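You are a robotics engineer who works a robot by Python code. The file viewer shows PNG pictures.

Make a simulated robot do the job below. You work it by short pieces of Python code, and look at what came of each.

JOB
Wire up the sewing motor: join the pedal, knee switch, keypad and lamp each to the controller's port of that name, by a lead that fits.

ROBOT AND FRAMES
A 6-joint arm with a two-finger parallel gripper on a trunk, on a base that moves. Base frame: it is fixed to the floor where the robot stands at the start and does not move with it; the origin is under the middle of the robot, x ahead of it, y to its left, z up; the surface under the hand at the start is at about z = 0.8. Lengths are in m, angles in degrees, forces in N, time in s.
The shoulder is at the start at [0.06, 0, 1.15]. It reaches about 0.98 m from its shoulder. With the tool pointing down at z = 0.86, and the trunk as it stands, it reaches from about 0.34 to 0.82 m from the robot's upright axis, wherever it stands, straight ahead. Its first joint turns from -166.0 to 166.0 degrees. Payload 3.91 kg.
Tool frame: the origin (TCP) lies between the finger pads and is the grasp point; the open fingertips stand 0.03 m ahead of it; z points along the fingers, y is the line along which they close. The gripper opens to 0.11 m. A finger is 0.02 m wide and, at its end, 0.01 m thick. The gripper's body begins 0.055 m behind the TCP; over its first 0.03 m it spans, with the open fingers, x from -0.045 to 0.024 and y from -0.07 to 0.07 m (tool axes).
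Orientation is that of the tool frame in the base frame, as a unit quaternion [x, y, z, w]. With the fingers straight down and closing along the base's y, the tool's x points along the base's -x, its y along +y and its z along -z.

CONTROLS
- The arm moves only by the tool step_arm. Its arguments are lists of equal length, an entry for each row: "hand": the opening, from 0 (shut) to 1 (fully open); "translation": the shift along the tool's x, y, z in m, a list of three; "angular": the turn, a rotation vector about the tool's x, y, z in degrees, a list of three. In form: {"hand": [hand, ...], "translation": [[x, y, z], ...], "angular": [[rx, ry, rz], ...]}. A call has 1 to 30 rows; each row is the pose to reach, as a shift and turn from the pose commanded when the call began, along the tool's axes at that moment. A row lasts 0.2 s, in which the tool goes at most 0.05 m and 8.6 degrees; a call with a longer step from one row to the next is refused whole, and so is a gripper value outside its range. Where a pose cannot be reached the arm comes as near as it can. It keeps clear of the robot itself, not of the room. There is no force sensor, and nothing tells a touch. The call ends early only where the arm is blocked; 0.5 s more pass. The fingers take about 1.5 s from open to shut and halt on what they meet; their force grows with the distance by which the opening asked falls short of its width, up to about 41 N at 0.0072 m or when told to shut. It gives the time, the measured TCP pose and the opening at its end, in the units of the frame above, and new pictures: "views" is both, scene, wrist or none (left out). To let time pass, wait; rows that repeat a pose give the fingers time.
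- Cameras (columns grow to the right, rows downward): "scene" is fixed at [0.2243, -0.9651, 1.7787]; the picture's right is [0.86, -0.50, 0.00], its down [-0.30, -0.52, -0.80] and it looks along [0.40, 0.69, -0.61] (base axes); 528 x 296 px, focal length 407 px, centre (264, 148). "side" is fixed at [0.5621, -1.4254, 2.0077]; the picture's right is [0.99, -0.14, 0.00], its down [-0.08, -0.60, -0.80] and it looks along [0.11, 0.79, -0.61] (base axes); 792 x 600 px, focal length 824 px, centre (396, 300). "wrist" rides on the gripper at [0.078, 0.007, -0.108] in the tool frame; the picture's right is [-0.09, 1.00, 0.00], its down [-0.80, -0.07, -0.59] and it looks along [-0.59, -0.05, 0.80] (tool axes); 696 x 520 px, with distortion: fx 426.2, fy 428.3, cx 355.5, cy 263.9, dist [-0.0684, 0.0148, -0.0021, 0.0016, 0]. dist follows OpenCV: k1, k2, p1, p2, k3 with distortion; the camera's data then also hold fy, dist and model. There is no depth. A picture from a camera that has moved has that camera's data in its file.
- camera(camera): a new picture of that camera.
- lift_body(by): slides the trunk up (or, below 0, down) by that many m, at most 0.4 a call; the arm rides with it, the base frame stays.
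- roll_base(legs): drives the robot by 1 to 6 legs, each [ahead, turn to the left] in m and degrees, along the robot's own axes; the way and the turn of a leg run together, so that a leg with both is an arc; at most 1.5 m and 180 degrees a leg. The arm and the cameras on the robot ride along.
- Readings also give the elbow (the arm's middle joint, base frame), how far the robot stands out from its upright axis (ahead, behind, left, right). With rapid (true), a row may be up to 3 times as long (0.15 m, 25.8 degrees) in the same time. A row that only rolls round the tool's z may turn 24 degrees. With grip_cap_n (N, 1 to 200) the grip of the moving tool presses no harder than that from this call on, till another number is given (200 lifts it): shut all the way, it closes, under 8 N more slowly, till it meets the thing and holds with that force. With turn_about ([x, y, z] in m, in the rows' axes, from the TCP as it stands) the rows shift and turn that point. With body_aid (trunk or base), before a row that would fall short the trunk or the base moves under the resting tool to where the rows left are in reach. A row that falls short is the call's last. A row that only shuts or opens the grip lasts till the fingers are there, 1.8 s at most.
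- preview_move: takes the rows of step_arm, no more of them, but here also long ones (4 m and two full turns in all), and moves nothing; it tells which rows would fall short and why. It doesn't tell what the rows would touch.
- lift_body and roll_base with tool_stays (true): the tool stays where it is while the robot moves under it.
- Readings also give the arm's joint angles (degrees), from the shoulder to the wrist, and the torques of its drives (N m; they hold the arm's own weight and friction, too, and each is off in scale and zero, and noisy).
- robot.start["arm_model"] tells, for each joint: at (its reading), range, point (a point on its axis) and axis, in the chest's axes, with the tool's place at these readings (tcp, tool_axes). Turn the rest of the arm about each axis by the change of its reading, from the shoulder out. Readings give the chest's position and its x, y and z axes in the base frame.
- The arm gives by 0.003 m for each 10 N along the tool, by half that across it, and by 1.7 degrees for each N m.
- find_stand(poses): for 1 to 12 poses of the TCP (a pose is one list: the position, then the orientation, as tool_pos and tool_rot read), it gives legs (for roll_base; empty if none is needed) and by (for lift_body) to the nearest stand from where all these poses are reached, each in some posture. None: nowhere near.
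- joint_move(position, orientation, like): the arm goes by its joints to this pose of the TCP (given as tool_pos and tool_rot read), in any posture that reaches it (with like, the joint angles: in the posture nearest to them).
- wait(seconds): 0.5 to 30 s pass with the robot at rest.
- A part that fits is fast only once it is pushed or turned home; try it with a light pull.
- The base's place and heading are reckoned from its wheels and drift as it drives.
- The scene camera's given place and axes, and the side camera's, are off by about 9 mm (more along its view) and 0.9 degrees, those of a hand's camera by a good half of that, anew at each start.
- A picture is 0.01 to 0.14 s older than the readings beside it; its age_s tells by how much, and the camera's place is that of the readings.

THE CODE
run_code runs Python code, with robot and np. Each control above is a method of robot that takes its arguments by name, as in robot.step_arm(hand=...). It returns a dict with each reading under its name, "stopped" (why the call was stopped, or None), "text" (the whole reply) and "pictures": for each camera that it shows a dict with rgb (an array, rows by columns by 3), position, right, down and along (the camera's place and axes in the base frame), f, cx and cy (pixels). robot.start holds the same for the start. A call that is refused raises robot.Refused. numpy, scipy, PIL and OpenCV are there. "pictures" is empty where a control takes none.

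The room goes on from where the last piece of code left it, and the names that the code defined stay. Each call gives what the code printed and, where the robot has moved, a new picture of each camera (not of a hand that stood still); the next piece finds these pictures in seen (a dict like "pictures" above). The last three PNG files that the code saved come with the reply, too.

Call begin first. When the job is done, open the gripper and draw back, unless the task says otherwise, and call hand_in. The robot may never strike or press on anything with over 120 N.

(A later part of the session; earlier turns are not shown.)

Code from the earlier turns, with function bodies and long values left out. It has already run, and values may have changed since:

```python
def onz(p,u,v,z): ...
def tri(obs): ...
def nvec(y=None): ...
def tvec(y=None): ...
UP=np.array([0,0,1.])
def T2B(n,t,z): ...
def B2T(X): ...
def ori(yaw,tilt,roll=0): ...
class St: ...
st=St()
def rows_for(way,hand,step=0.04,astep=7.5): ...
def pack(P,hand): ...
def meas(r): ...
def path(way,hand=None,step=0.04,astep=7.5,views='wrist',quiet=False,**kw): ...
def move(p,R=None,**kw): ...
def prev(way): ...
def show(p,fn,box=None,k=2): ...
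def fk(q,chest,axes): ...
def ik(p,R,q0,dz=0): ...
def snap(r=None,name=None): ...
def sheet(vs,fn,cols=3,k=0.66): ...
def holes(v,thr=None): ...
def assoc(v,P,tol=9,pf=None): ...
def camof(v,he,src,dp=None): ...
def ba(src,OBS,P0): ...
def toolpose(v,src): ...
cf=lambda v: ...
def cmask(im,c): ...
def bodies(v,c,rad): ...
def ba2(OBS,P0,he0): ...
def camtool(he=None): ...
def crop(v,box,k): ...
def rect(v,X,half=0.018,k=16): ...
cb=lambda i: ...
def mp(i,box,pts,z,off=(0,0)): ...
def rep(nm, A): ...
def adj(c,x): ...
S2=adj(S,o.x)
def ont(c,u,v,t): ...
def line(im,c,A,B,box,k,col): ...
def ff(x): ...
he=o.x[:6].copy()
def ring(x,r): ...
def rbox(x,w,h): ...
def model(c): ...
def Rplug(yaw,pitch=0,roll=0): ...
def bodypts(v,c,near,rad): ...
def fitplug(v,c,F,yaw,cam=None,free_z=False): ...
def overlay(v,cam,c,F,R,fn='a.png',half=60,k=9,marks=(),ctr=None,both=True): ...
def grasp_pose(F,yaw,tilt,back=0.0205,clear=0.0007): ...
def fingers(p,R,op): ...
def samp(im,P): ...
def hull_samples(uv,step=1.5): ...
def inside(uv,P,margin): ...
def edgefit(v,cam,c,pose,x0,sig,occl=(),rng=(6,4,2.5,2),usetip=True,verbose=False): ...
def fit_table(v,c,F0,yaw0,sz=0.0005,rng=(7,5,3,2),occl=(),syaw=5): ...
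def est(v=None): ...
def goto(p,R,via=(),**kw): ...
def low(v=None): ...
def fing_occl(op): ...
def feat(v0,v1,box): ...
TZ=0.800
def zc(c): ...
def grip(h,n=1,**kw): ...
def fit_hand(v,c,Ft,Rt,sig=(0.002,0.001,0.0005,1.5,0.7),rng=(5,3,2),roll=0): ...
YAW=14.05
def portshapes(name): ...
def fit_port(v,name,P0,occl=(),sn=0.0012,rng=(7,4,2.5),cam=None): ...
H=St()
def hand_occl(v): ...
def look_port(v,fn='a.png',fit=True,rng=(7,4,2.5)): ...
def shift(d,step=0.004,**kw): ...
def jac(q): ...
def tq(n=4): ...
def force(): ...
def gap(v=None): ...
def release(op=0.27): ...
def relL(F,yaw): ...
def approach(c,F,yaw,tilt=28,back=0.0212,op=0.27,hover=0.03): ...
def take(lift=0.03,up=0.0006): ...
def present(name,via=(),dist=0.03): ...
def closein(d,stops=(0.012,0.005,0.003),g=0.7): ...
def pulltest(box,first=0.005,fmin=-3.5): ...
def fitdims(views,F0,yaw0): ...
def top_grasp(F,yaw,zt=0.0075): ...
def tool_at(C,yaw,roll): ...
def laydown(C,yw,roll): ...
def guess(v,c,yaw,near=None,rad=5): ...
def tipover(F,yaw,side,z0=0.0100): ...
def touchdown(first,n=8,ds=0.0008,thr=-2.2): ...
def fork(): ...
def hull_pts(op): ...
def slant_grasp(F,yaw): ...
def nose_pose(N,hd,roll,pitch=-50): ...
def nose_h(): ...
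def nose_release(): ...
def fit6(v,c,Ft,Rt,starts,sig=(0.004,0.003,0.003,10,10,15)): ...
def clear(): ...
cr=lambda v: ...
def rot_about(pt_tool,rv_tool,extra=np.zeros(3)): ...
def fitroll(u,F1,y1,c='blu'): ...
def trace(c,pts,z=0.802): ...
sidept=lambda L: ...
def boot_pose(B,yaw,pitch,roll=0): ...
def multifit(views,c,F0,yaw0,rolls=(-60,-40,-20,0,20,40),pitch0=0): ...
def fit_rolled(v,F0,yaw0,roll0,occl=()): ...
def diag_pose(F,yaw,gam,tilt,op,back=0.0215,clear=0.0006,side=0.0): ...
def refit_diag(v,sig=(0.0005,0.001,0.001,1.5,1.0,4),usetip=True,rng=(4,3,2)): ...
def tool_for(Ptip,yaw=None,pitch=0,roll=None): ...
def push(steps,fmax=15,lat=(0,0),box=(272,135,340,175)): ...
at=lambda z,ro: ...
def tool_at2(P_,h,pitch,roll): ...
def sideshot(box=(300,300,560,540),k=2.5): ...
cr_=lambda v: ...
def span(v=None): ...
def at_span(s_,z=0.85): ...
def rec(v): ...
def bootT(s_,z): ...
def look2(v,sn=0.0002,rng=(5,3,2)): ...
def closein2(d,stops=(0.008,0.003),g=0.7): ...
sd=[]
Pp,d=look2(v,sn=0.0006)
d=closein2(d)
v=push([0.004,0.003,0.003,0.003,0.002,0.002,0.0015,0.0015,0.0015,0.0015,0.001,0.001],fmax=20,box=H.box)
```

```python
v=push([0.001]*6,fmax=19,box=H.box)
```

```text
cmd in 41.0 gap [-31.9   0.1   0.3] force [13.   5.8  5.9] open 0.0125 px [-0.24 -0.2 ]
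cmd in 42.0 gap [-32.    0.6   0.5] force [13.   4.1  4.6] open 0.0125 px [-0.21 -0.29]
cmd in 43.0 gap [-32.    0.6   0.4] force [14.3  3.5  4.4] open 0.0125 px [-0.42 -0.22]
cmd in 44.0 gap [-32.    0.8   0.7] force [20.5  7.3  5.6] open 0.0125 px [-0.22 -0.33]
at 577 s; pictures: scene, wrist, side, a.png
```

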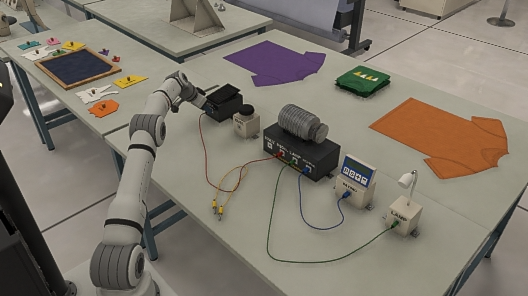

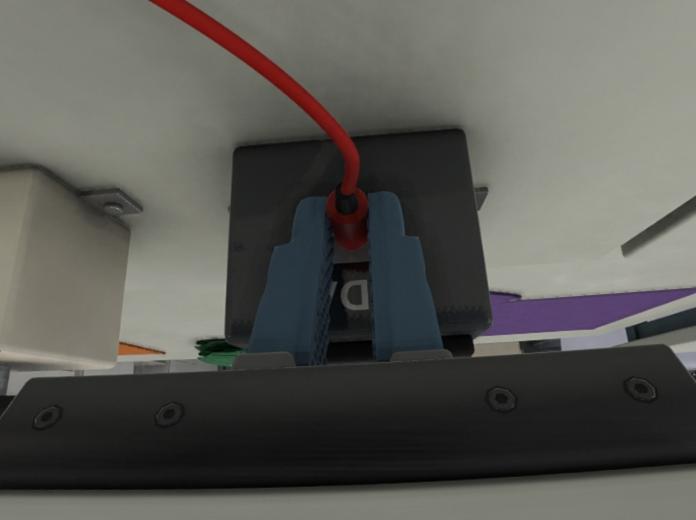

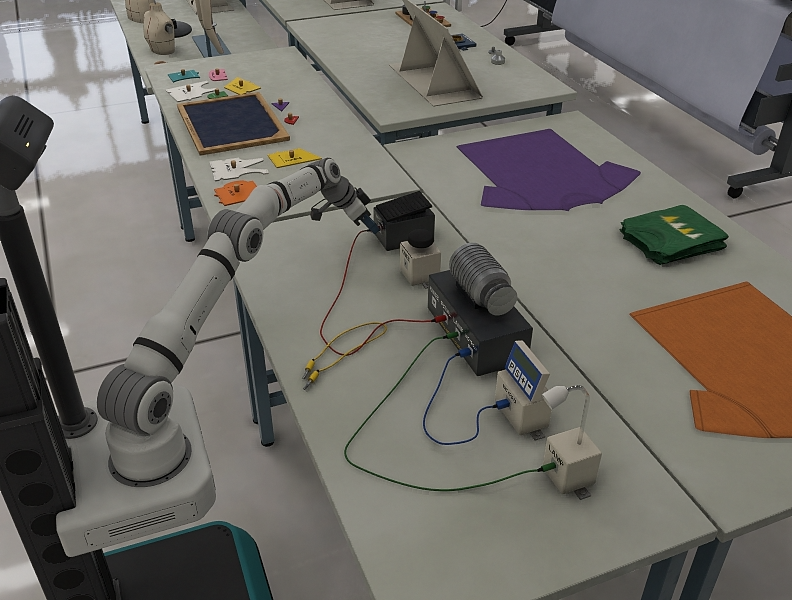

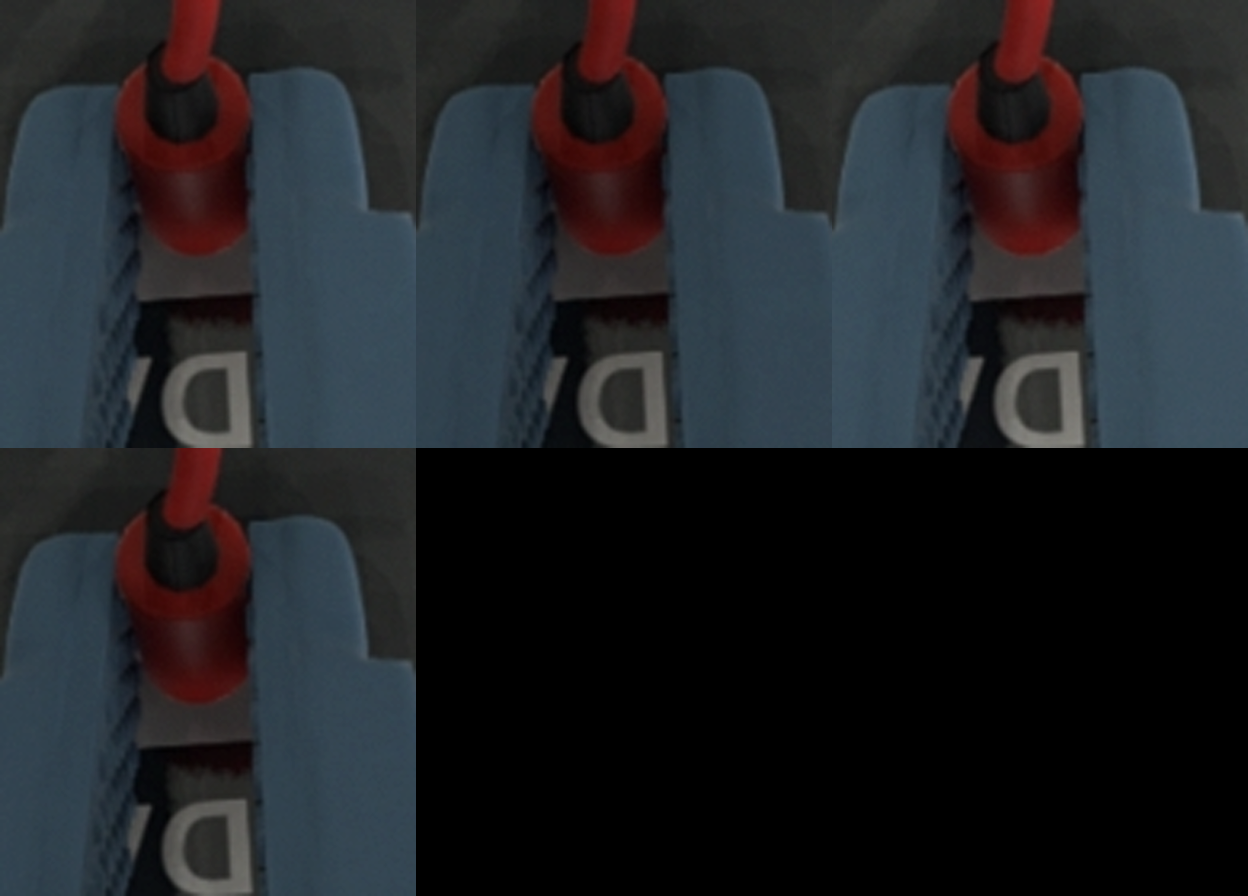

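```python
v=push([0.001],fmax=25,box=H.box)
ok=pulltest(H.box,fmin=-2.0)
```

```text
cmd in 45.0 gap [-32.    0.8   0.7] force [22.9  7.3  5.1] open 0.0125 px [0.11 0.02]
cmd 40.0 gap [-32.    0.7   0.7] f [14.1  5.2  5.7] px [-0.23  0.13]
cmd 39.0 gap [-31.7  -0.2   0.2] f [10.2  3.8  5. ] px [-0.22  0.  ]
cmd 38.0 gap [-31.9   0.2   0.4] f [9.2 4.9 3.4] px [-0.41  0.  ]
cmd 37.0 gap [-31.5   0.1  -0.1] f [3.7 1.8 4.5] px [-0.22 -0.21]
cmd 36.0 gap [-31.6   0.1  -0. ] f [1.6 2.2 4.5] px [-0.33 -0.19]
cmd 35.0 gap [-32.3   0.5   0.4] f [-1.   1.8  3.8] px [-0.52 -0.15]
cmd 34.0 gap [-32.2   0.4  -0. ] f [-3.7  1.2  2.5] px [-0.5  -0.22]
held | then f [1.1 3.5 4. ] [-0.56 -0.34]
at 580 s; pictures: scene, wrist, side, a.png
```

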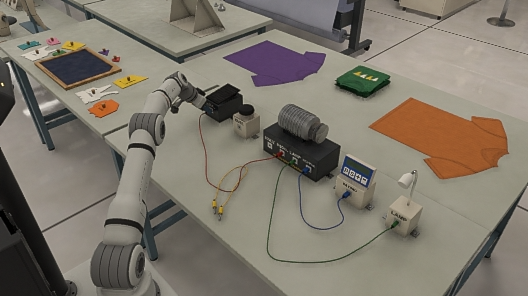

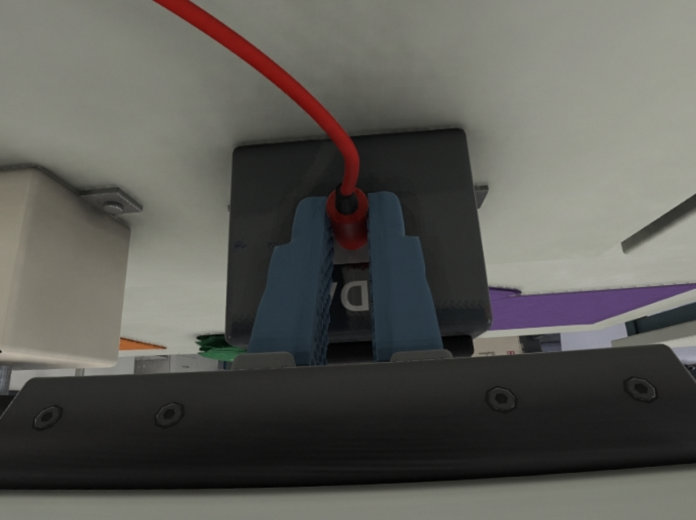

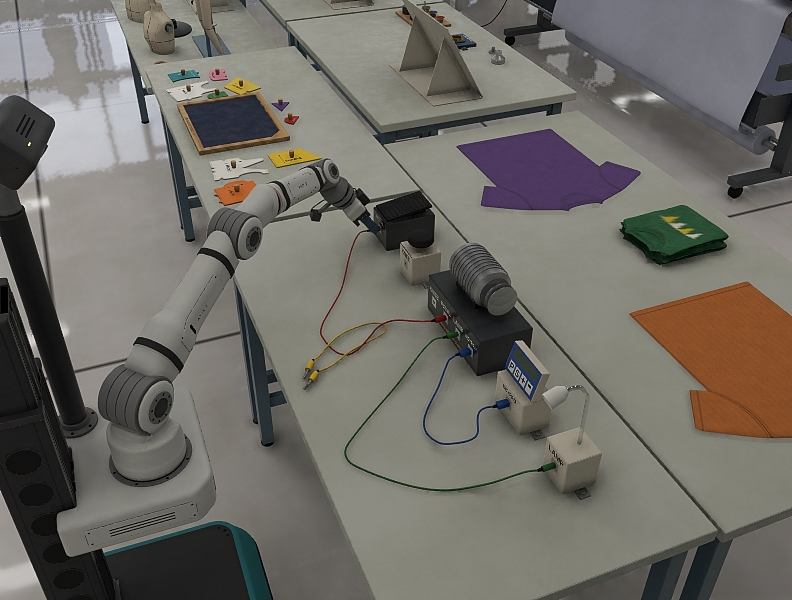

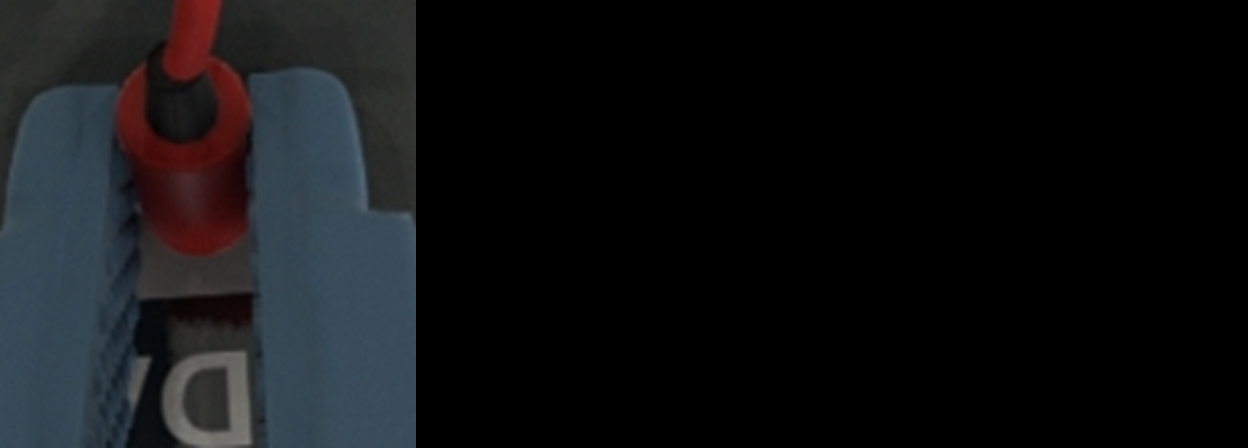

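```python
v1,v2=release()
sheet([v1,v2],'b.png',2,1)
Y=[B2T(onz(S2,*uv,0.807)) for uv in [(309.5,364),(315.5,376.5)]];print(Y)
Cy=T2B(*((Y[0]+Y[1])/2))
v=goto(Cy+UP*0.12+nvec(YAW-125)*0.0,ori(YAW-125,0),via=[(T2B(0.70,0.15,0.96),ori(YAW-5,20)),(T2B(0.62,-0.03,0.96),ori(YAW-55,5))],hand=0.25,step=0.03,astep=6)
show(v,'a.png',k=1.6)
```

```text
opening 0.0298 None
[array([ 0.5368, -0.1716,  0.807 ]), array([ 0.5367, -0.2157,  0.807 ])]
at [ 0.5363 -0.1929  0.9259] err mm [-1.7044  1.0194  0.1216] deg [-0.11  0.06 -0.09] open 0.0268 q [-10.0, 0.6, 0.0, 122.5, 0.1, 57.2, 133.7]
at 590 s; pictures: scene, wrist, side, b.png, a.png
```

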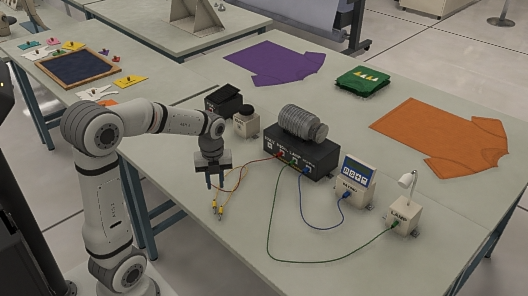

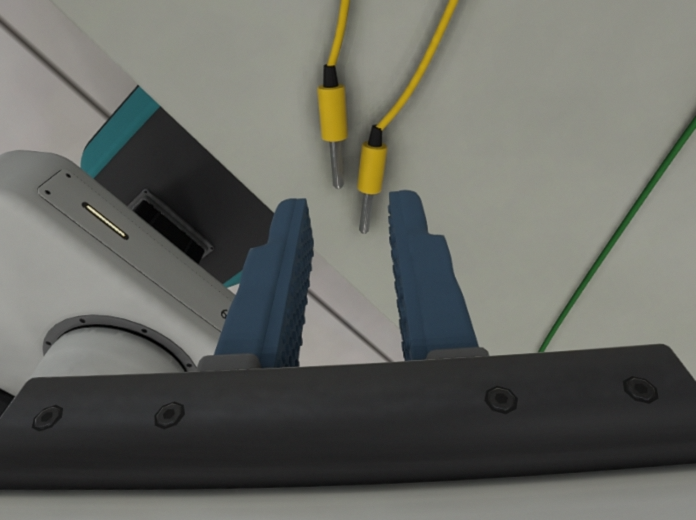

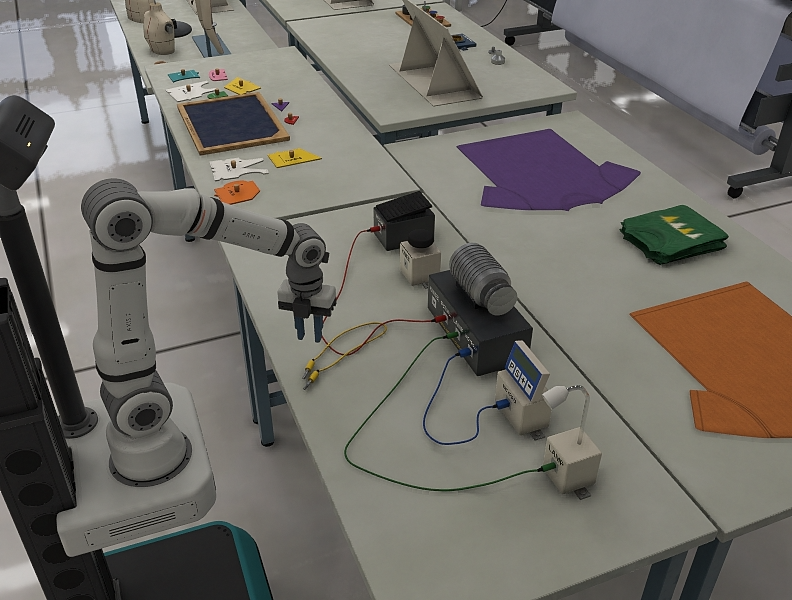

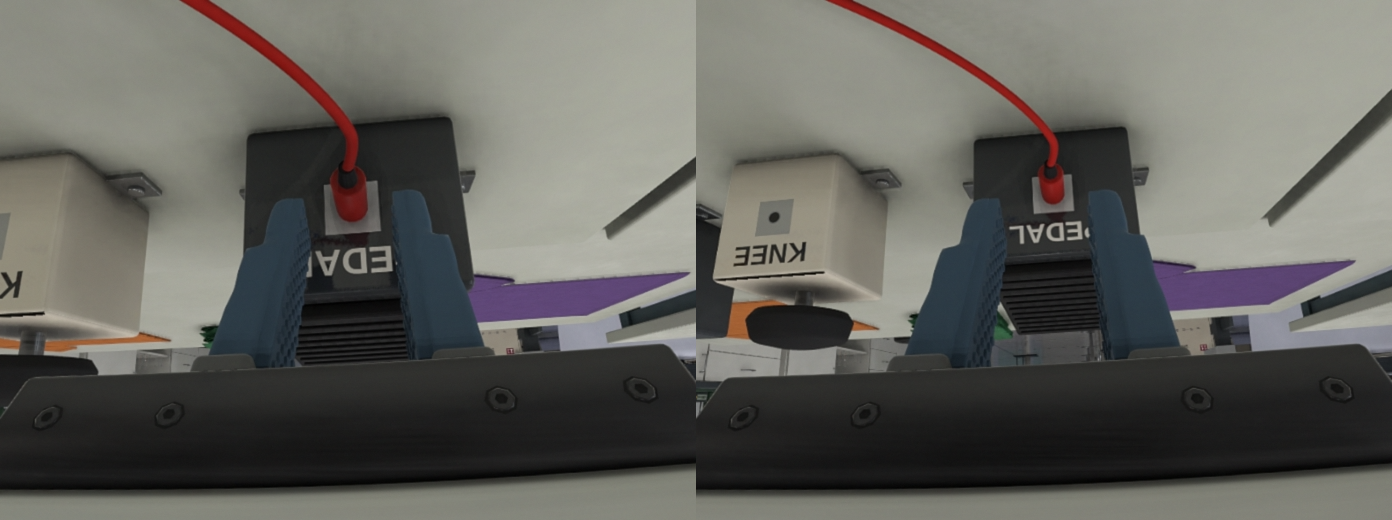

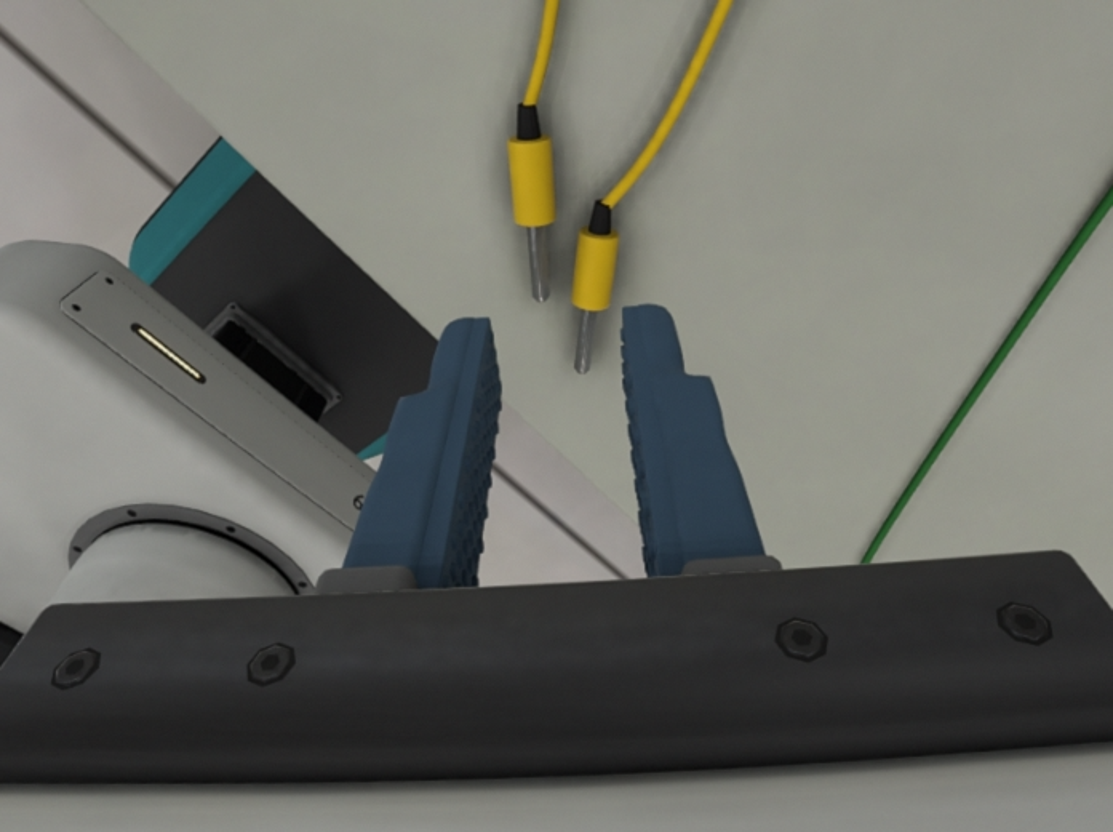

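```python
vy=v
Fy1,yy1=fit_table(vy,'yel',guess(vy,'yel',YAW-125,T2B(*Y[0])),YAW-125,sz=0.0002,syaw=8)
Fy2,yy2=fit_table(vy,'yel',guess(vy,'yel',YAW-135,T2B(*Y[1])),YAW-135,sz=0.0002,syaw=8)
cam=camof(vy,he,'avg')
sheet([overlay(vy,cam,'yel',F_,Rplug(y_),None,k=4) for F_,y_ in((Fy1,yy1),(Fy2,yy2))],'b.png',1,1)
v=goto(T2B(0.62,-0.21,0.93),ori(YAW-125,-10),step=0.03,astep=5)
show(v,'a.png',(120,0,600,300),3)
```

```text
fit: d mm [-0.2117  0.4654 -0.074 ] yaw rel -126.9 med res 0.3 n 145 F [ 0.5272 -0.1882  0.8067]
fit: d mm [ 0.5277  0.5882 -0.0398] yaw rel -135.3 med res 0.29 n 128 F [ 0.5225 -0.2235  0.8068]
at [ 0.6187 -0.2097  0.9299] err mm [-3.0932  1.8881 -0.1099] deg [-0.2  -0.02 -0.13] open 0.0268 q [-2.8, 8.0, 0.0, 113.2, 9.8, 53.1, 121.1]
at 591 s; pictures: scene, wrist, side, b.png, a.png
```

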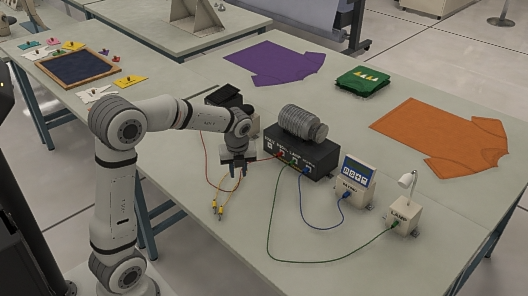

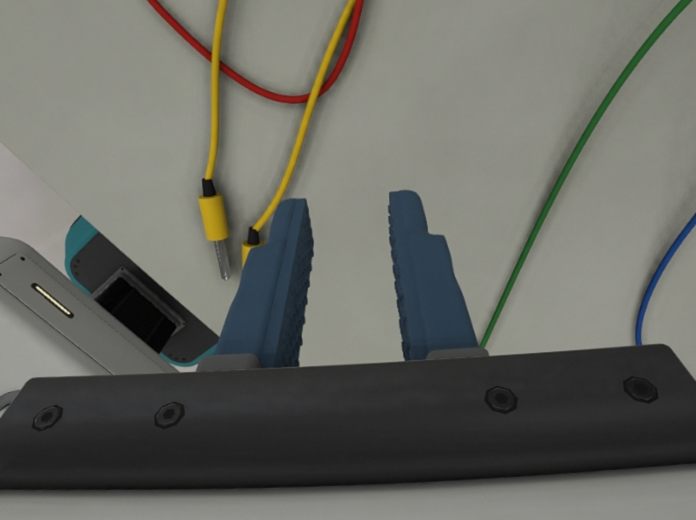

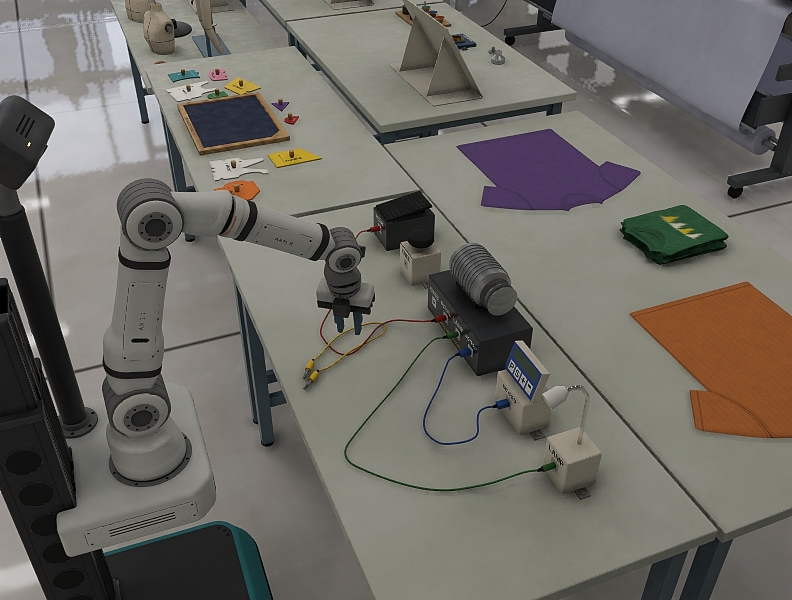

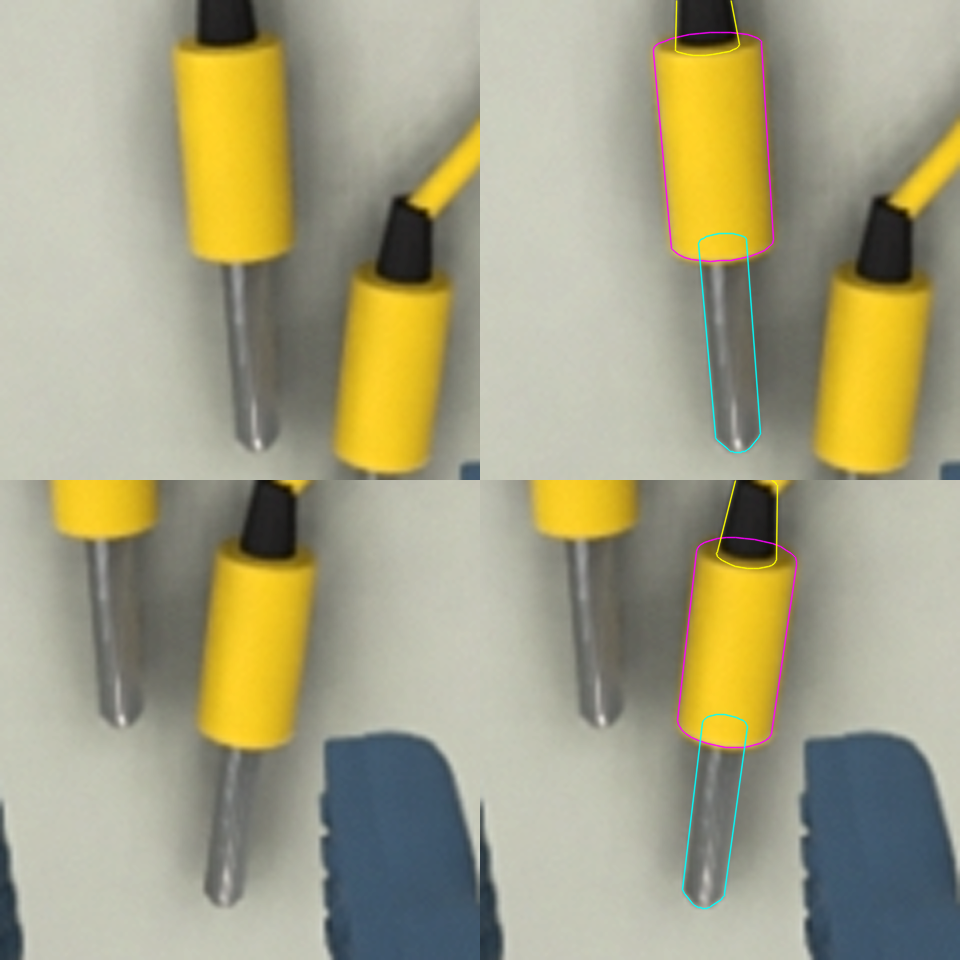

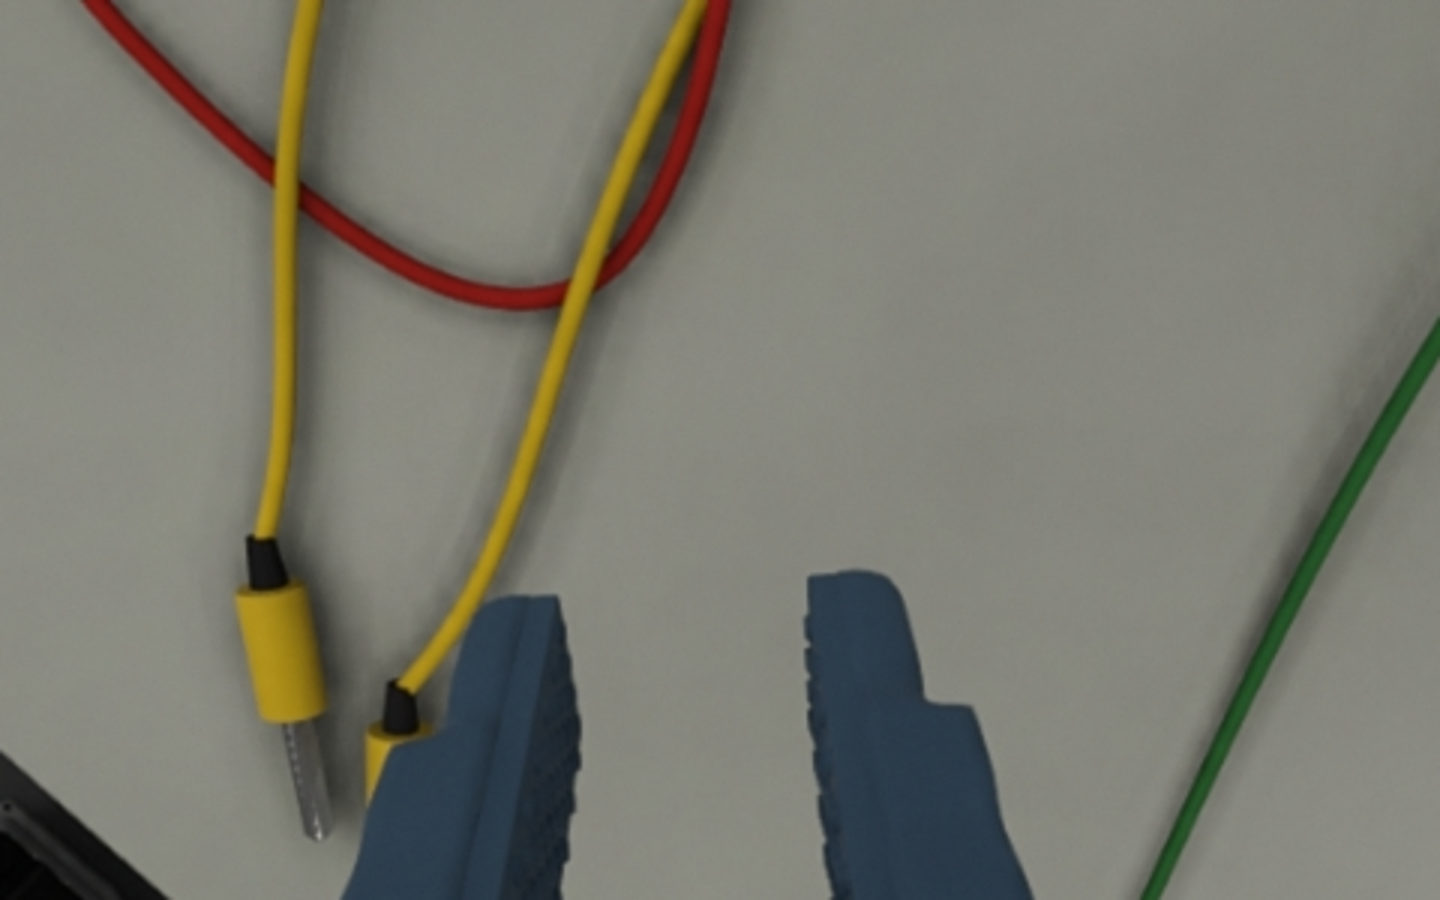

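```python
F,yaw=Fy1.copy(),yy1
tp=lambda F,yaw,dz:np.r_[(F-nvec(yaw)*0.0165)[:2],TZ+0.0022+0.03+dz]
v=goto(tp(F,yaw,0.03),ori(yaw+180,0),via=[(T2B(0.58,-0.19,0.93),ori(YAW-40,0)),(tp(F,yaw,0.08),ori(yaw+180,0))],hand=0.175,step=0.02,astep=7)
F,yaw=fit_table(v,'yel',F,yaw,sz=0.00005)
v=goto(tp(F,yaw,0.014),ori(yaw+180,0),step=0.007,quiet=True);F,yaw=fit_table(v,'yel',F,yaw,sz=0.00005)
pe,Re=est();overlay(v,camof(v,he,'avg'),'yel',F,Rplug(yaw),k=6,half=70,marks=fingers(pe-UP*0.014,Re,v['open']))
print(Re.T@(F-pe)*1000)
```

```text
at [ 0.5386 -0.1763  0.863 ] err mm [-1.1874  0.4732  1.1284] deg [ 0.06 -0.05 -0.14] open 0.0192 q [-12.4, 6.4, 0.0, 127.1, 0.3, 46.4, -42.0]
fit: d mm [ 0.6036 -0.5291 -0.0036] yaw rel -126.9 med res 0.22 n 175 F [ 0.5278 -0.1887  0.8067]
fit: d mm [ 0.2016  0.0756 -0.0072] yaw rel -127.0 med res 0.26 n 204 F [ 0.528  -0.1886  0.8067]
[15.9341  0.3916 40.8966]
at 599 s; pictures: scene, wrist, side, a.png
```

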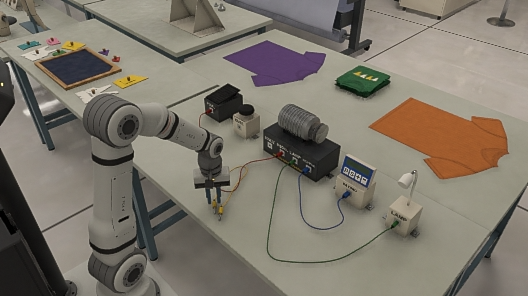

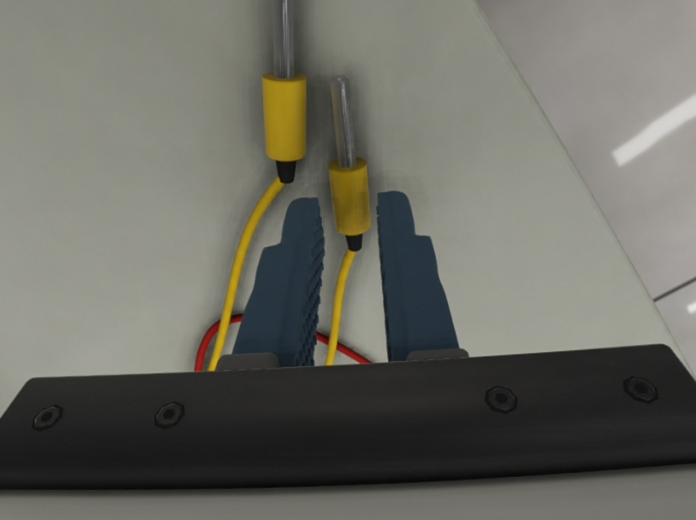

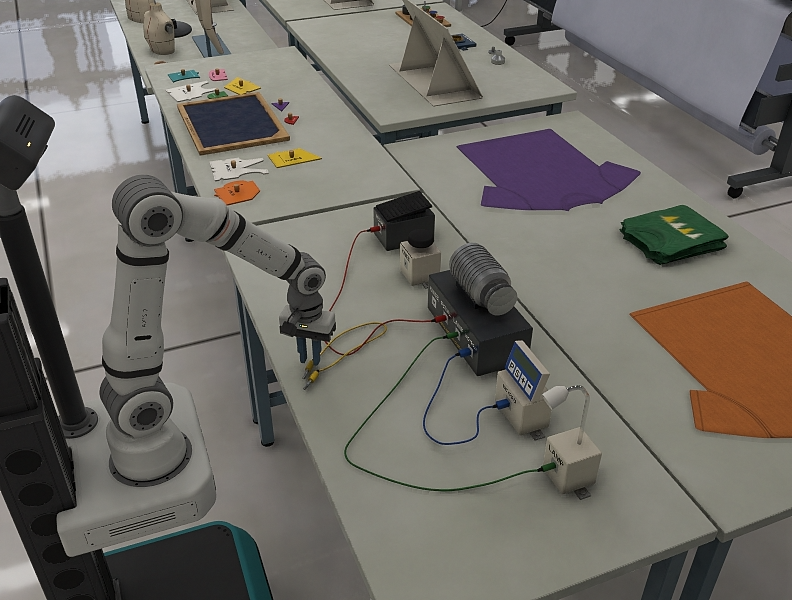

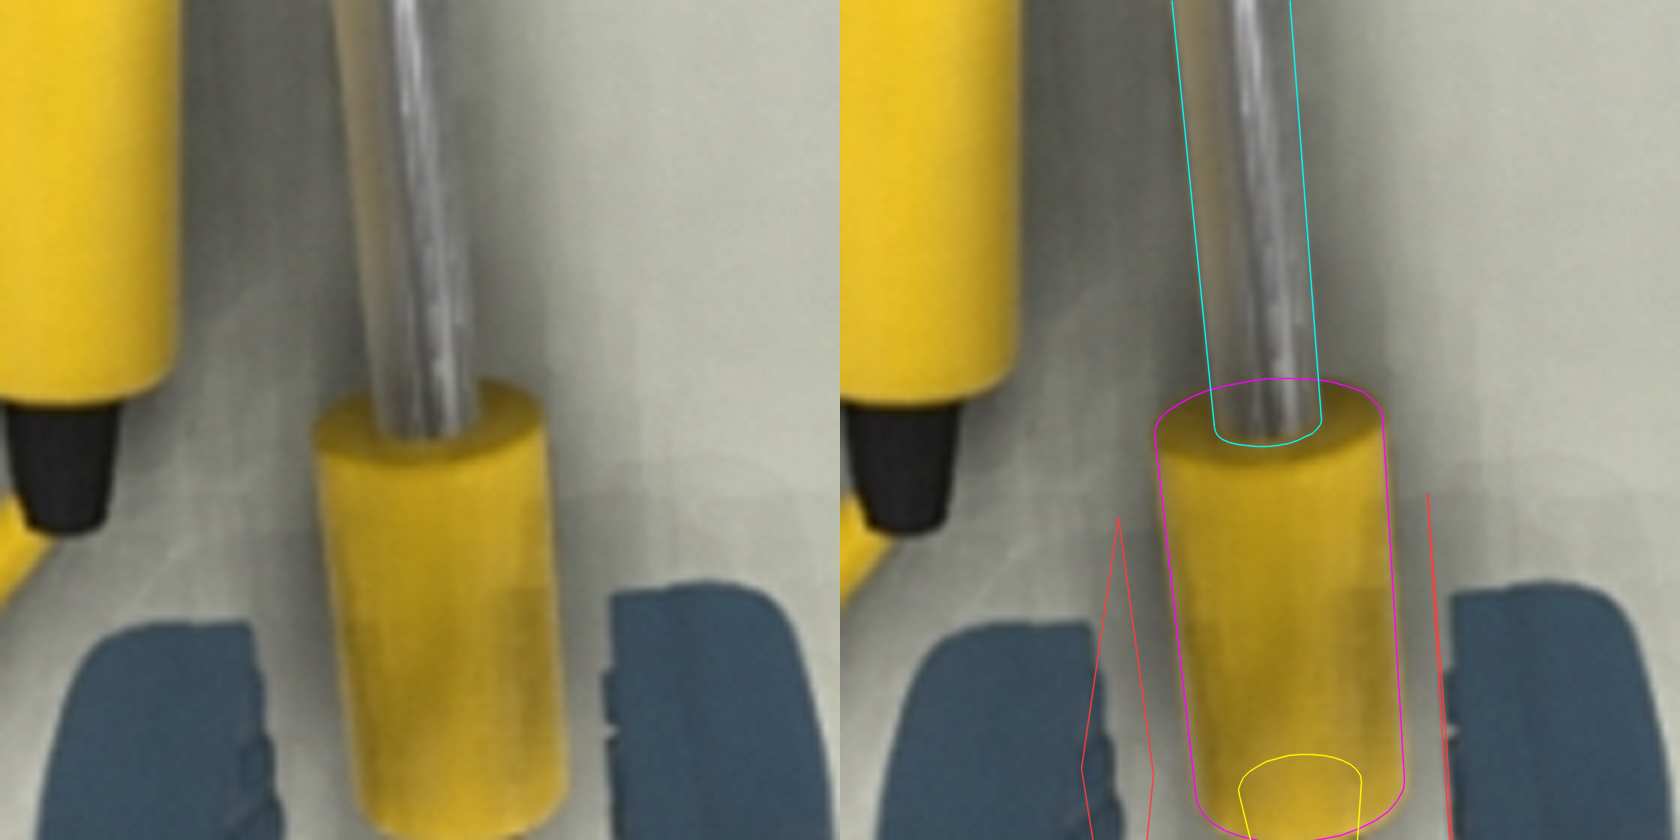

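```python
v=goto(tp(F,yaw,0.0),ori(yaw+180,0),step=0.005,quiet=True);F,yaw=fit_table(v,'yel',F,yaw,sz=0.00005)
pe,Re=est();print('tip h',(pe[2]-0.03-TZ)*1000);H.c='yel';H.Ft=Re.T@(F-pe);H.Ft[1]=0;H.Rt=ori(180,0).T@Rplug(0)
grip(0,grip_cap_n=20);grip(0,2,grip_cap_n=30)
v=snap(move(st.p+UP*0.02,step=0.008,quiet=True))
sd=[];ims=[v['rgb']]
for P_,h in [((0.525,-0.11,0.83),-175),((0.53,-0.02,0.83),-225),((0.55,0.07,0.83),-260)]:
    v=goto(*tool_at2(P_,h,0,0),step=0.012,astep=5);sd.append(sideshot((240,200,490,450),2.2));ims.append(v['rgb'])
sheet(sd,'a.png',3,1);sheet(ims,'b.png',4,0.55)
```

```text
fit: d mm [-0.4265 -1.8158 -0.0052] yaw rel -127.1 med res 0.37 n 220 F [ 0.5275 -0.1905  0.8067]
tip h 1.3856853761859966
opening 0.0129 None
opening 0.0128 None
at [ 0.5342 -0.1066  0.8551] err mm [-0.4307 -0.1037  1.4189] deg [-0.15 -0.31  0.02] open 0.0128 q [-22.7, 9.1, 0.0, 124.9, -0.3, 45.9, 16.8]
at [ 0.5325 -0.024   0.8529] err mm [-1.1761 -0.1146  0.1148] deg [-0.29 -0.15  0.06] open 0.0128 q [-33.1, 13.7, 0.0, 119.0, 0.2, 47.3, 76.8]
at [0.5509 0.0647 0.8553] err mm [-1.6496  0.3972  1.3113] deg [-0.39 -0.12  0.03] open 0.0128 q [-40.8, 21.6, 0.0, 106.7, -0.2, 51.7, 119.7]
at 610 s; pictures: scene, wrist, side, a.png, b.png
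```

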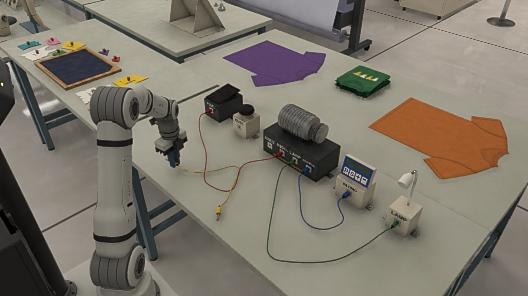

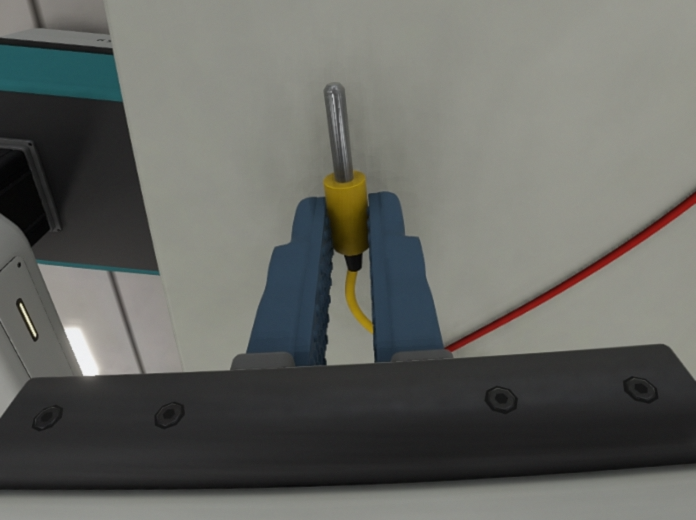

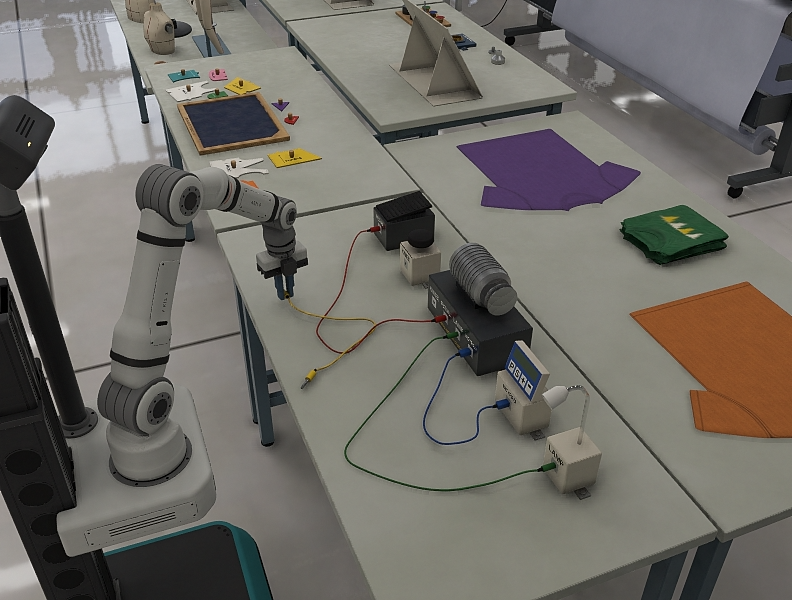

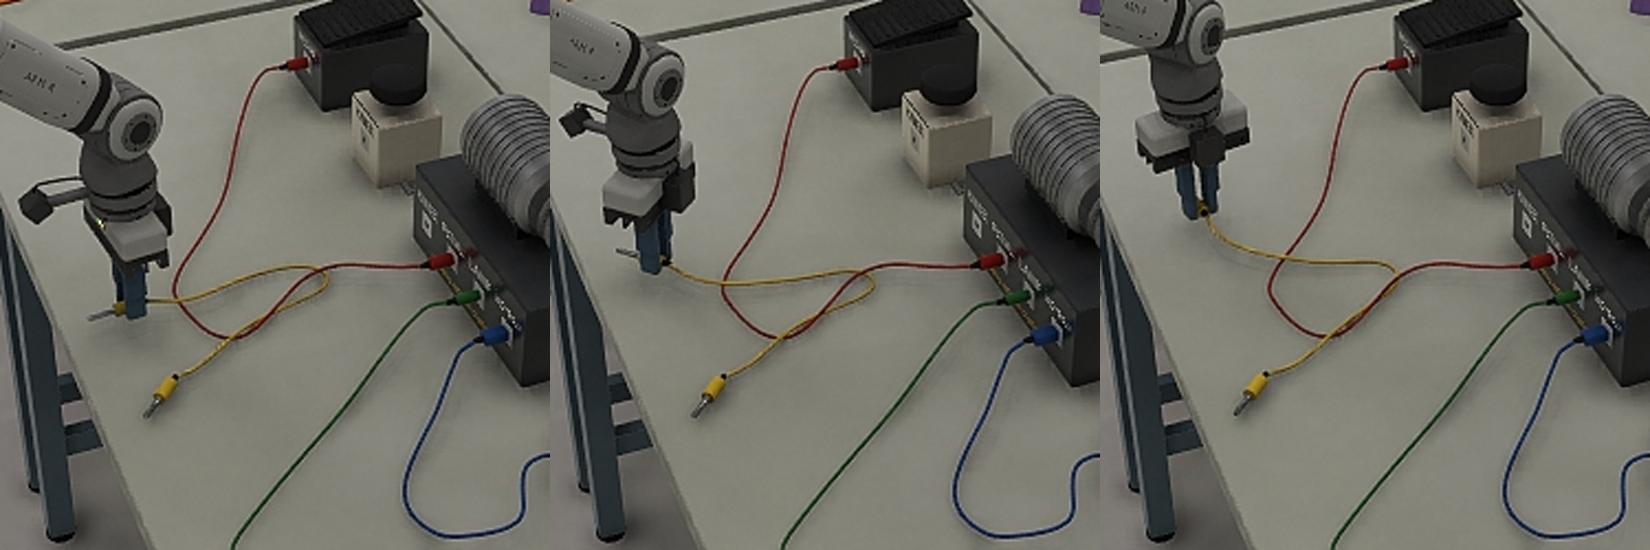

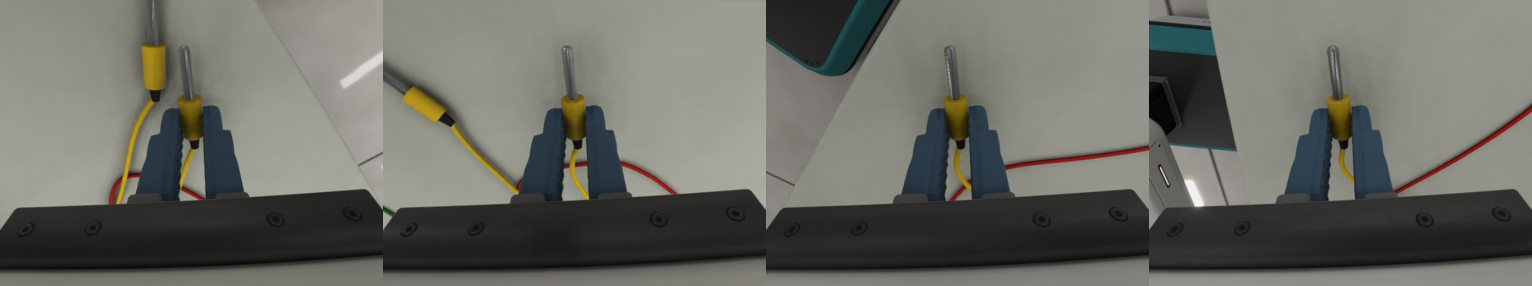

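```python
sd=[]
for P_,h in [((0.565,0.125,0.828),-272),((0.58,0.165,0.822),-282)]:
    v=goto(*tool_at2(P_,h,0,0),step=0.01,astep=5);sd.append(sideshot((240,200,490,450),2.2))
v=goto(*tool_at2((0.58,0.16,0.8145),-282,0,0),step=0.005,quiet=True)
v=touchdown(0.004,n=7,thr=-2.0)
v=grip(0.25,2)
v=snap(move(st.p+UP*0.05,step=0.01,quiet=True));sd.append(sideshot((240,200,490,450),2.2))
sheet(sd,'a.png',3,1)
Fy1,yy1=fit_table(v,'yel',guess(v,'yel',YAW+78,T2B(0.58,0.16,0.807)),YAW+78,sz=0.0002,syaw=10)
overlay(v,camof(v,he,'avg'),'yel',Fy1,Rplug(yy1),'b.png',k=4,half=80);
```

```text
at [0.5643 0.1189 0.8531] err mm [-2.3087  0.881   1.9422] deg [-0.13 -0.24 -0.07] open 0.0128 q [-44.0, 27.4, 0.0, 97.7, 0.2, 54.8, 134.8]
at [0.58   0.1596 0.8456] err mm [-0.3465  1.3458  0.7189] deg [-0.17 -0.17 -0.  ] open 0.0128 q [-45.9, 32.8, 0.0, 89.8, 0.1, 57.6, 146.6]
centre h 8.8 [ 0.2  0.1 -0.7]
centre h 8.8 [ 0.4  0.1 -0.3]
centre h 8.5 [-0.2 -0.3  0.1]
centre h 8.5 [ 1.5  1.2 -1.7]
centre h 7.3 [ 0.3  0.3 -1.2]
centre h 7.3 [ 1.3  1.3 -4.9]
opening 0.028 None
fit: d mm [-1.0032  0.9557 -0.0253] yaw rel 83.6 med res 0.58 n 172 F [0.578  0.1723 0.8068]
at 619 s; pictures: scene, wrist, side, a.png, b.png
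```

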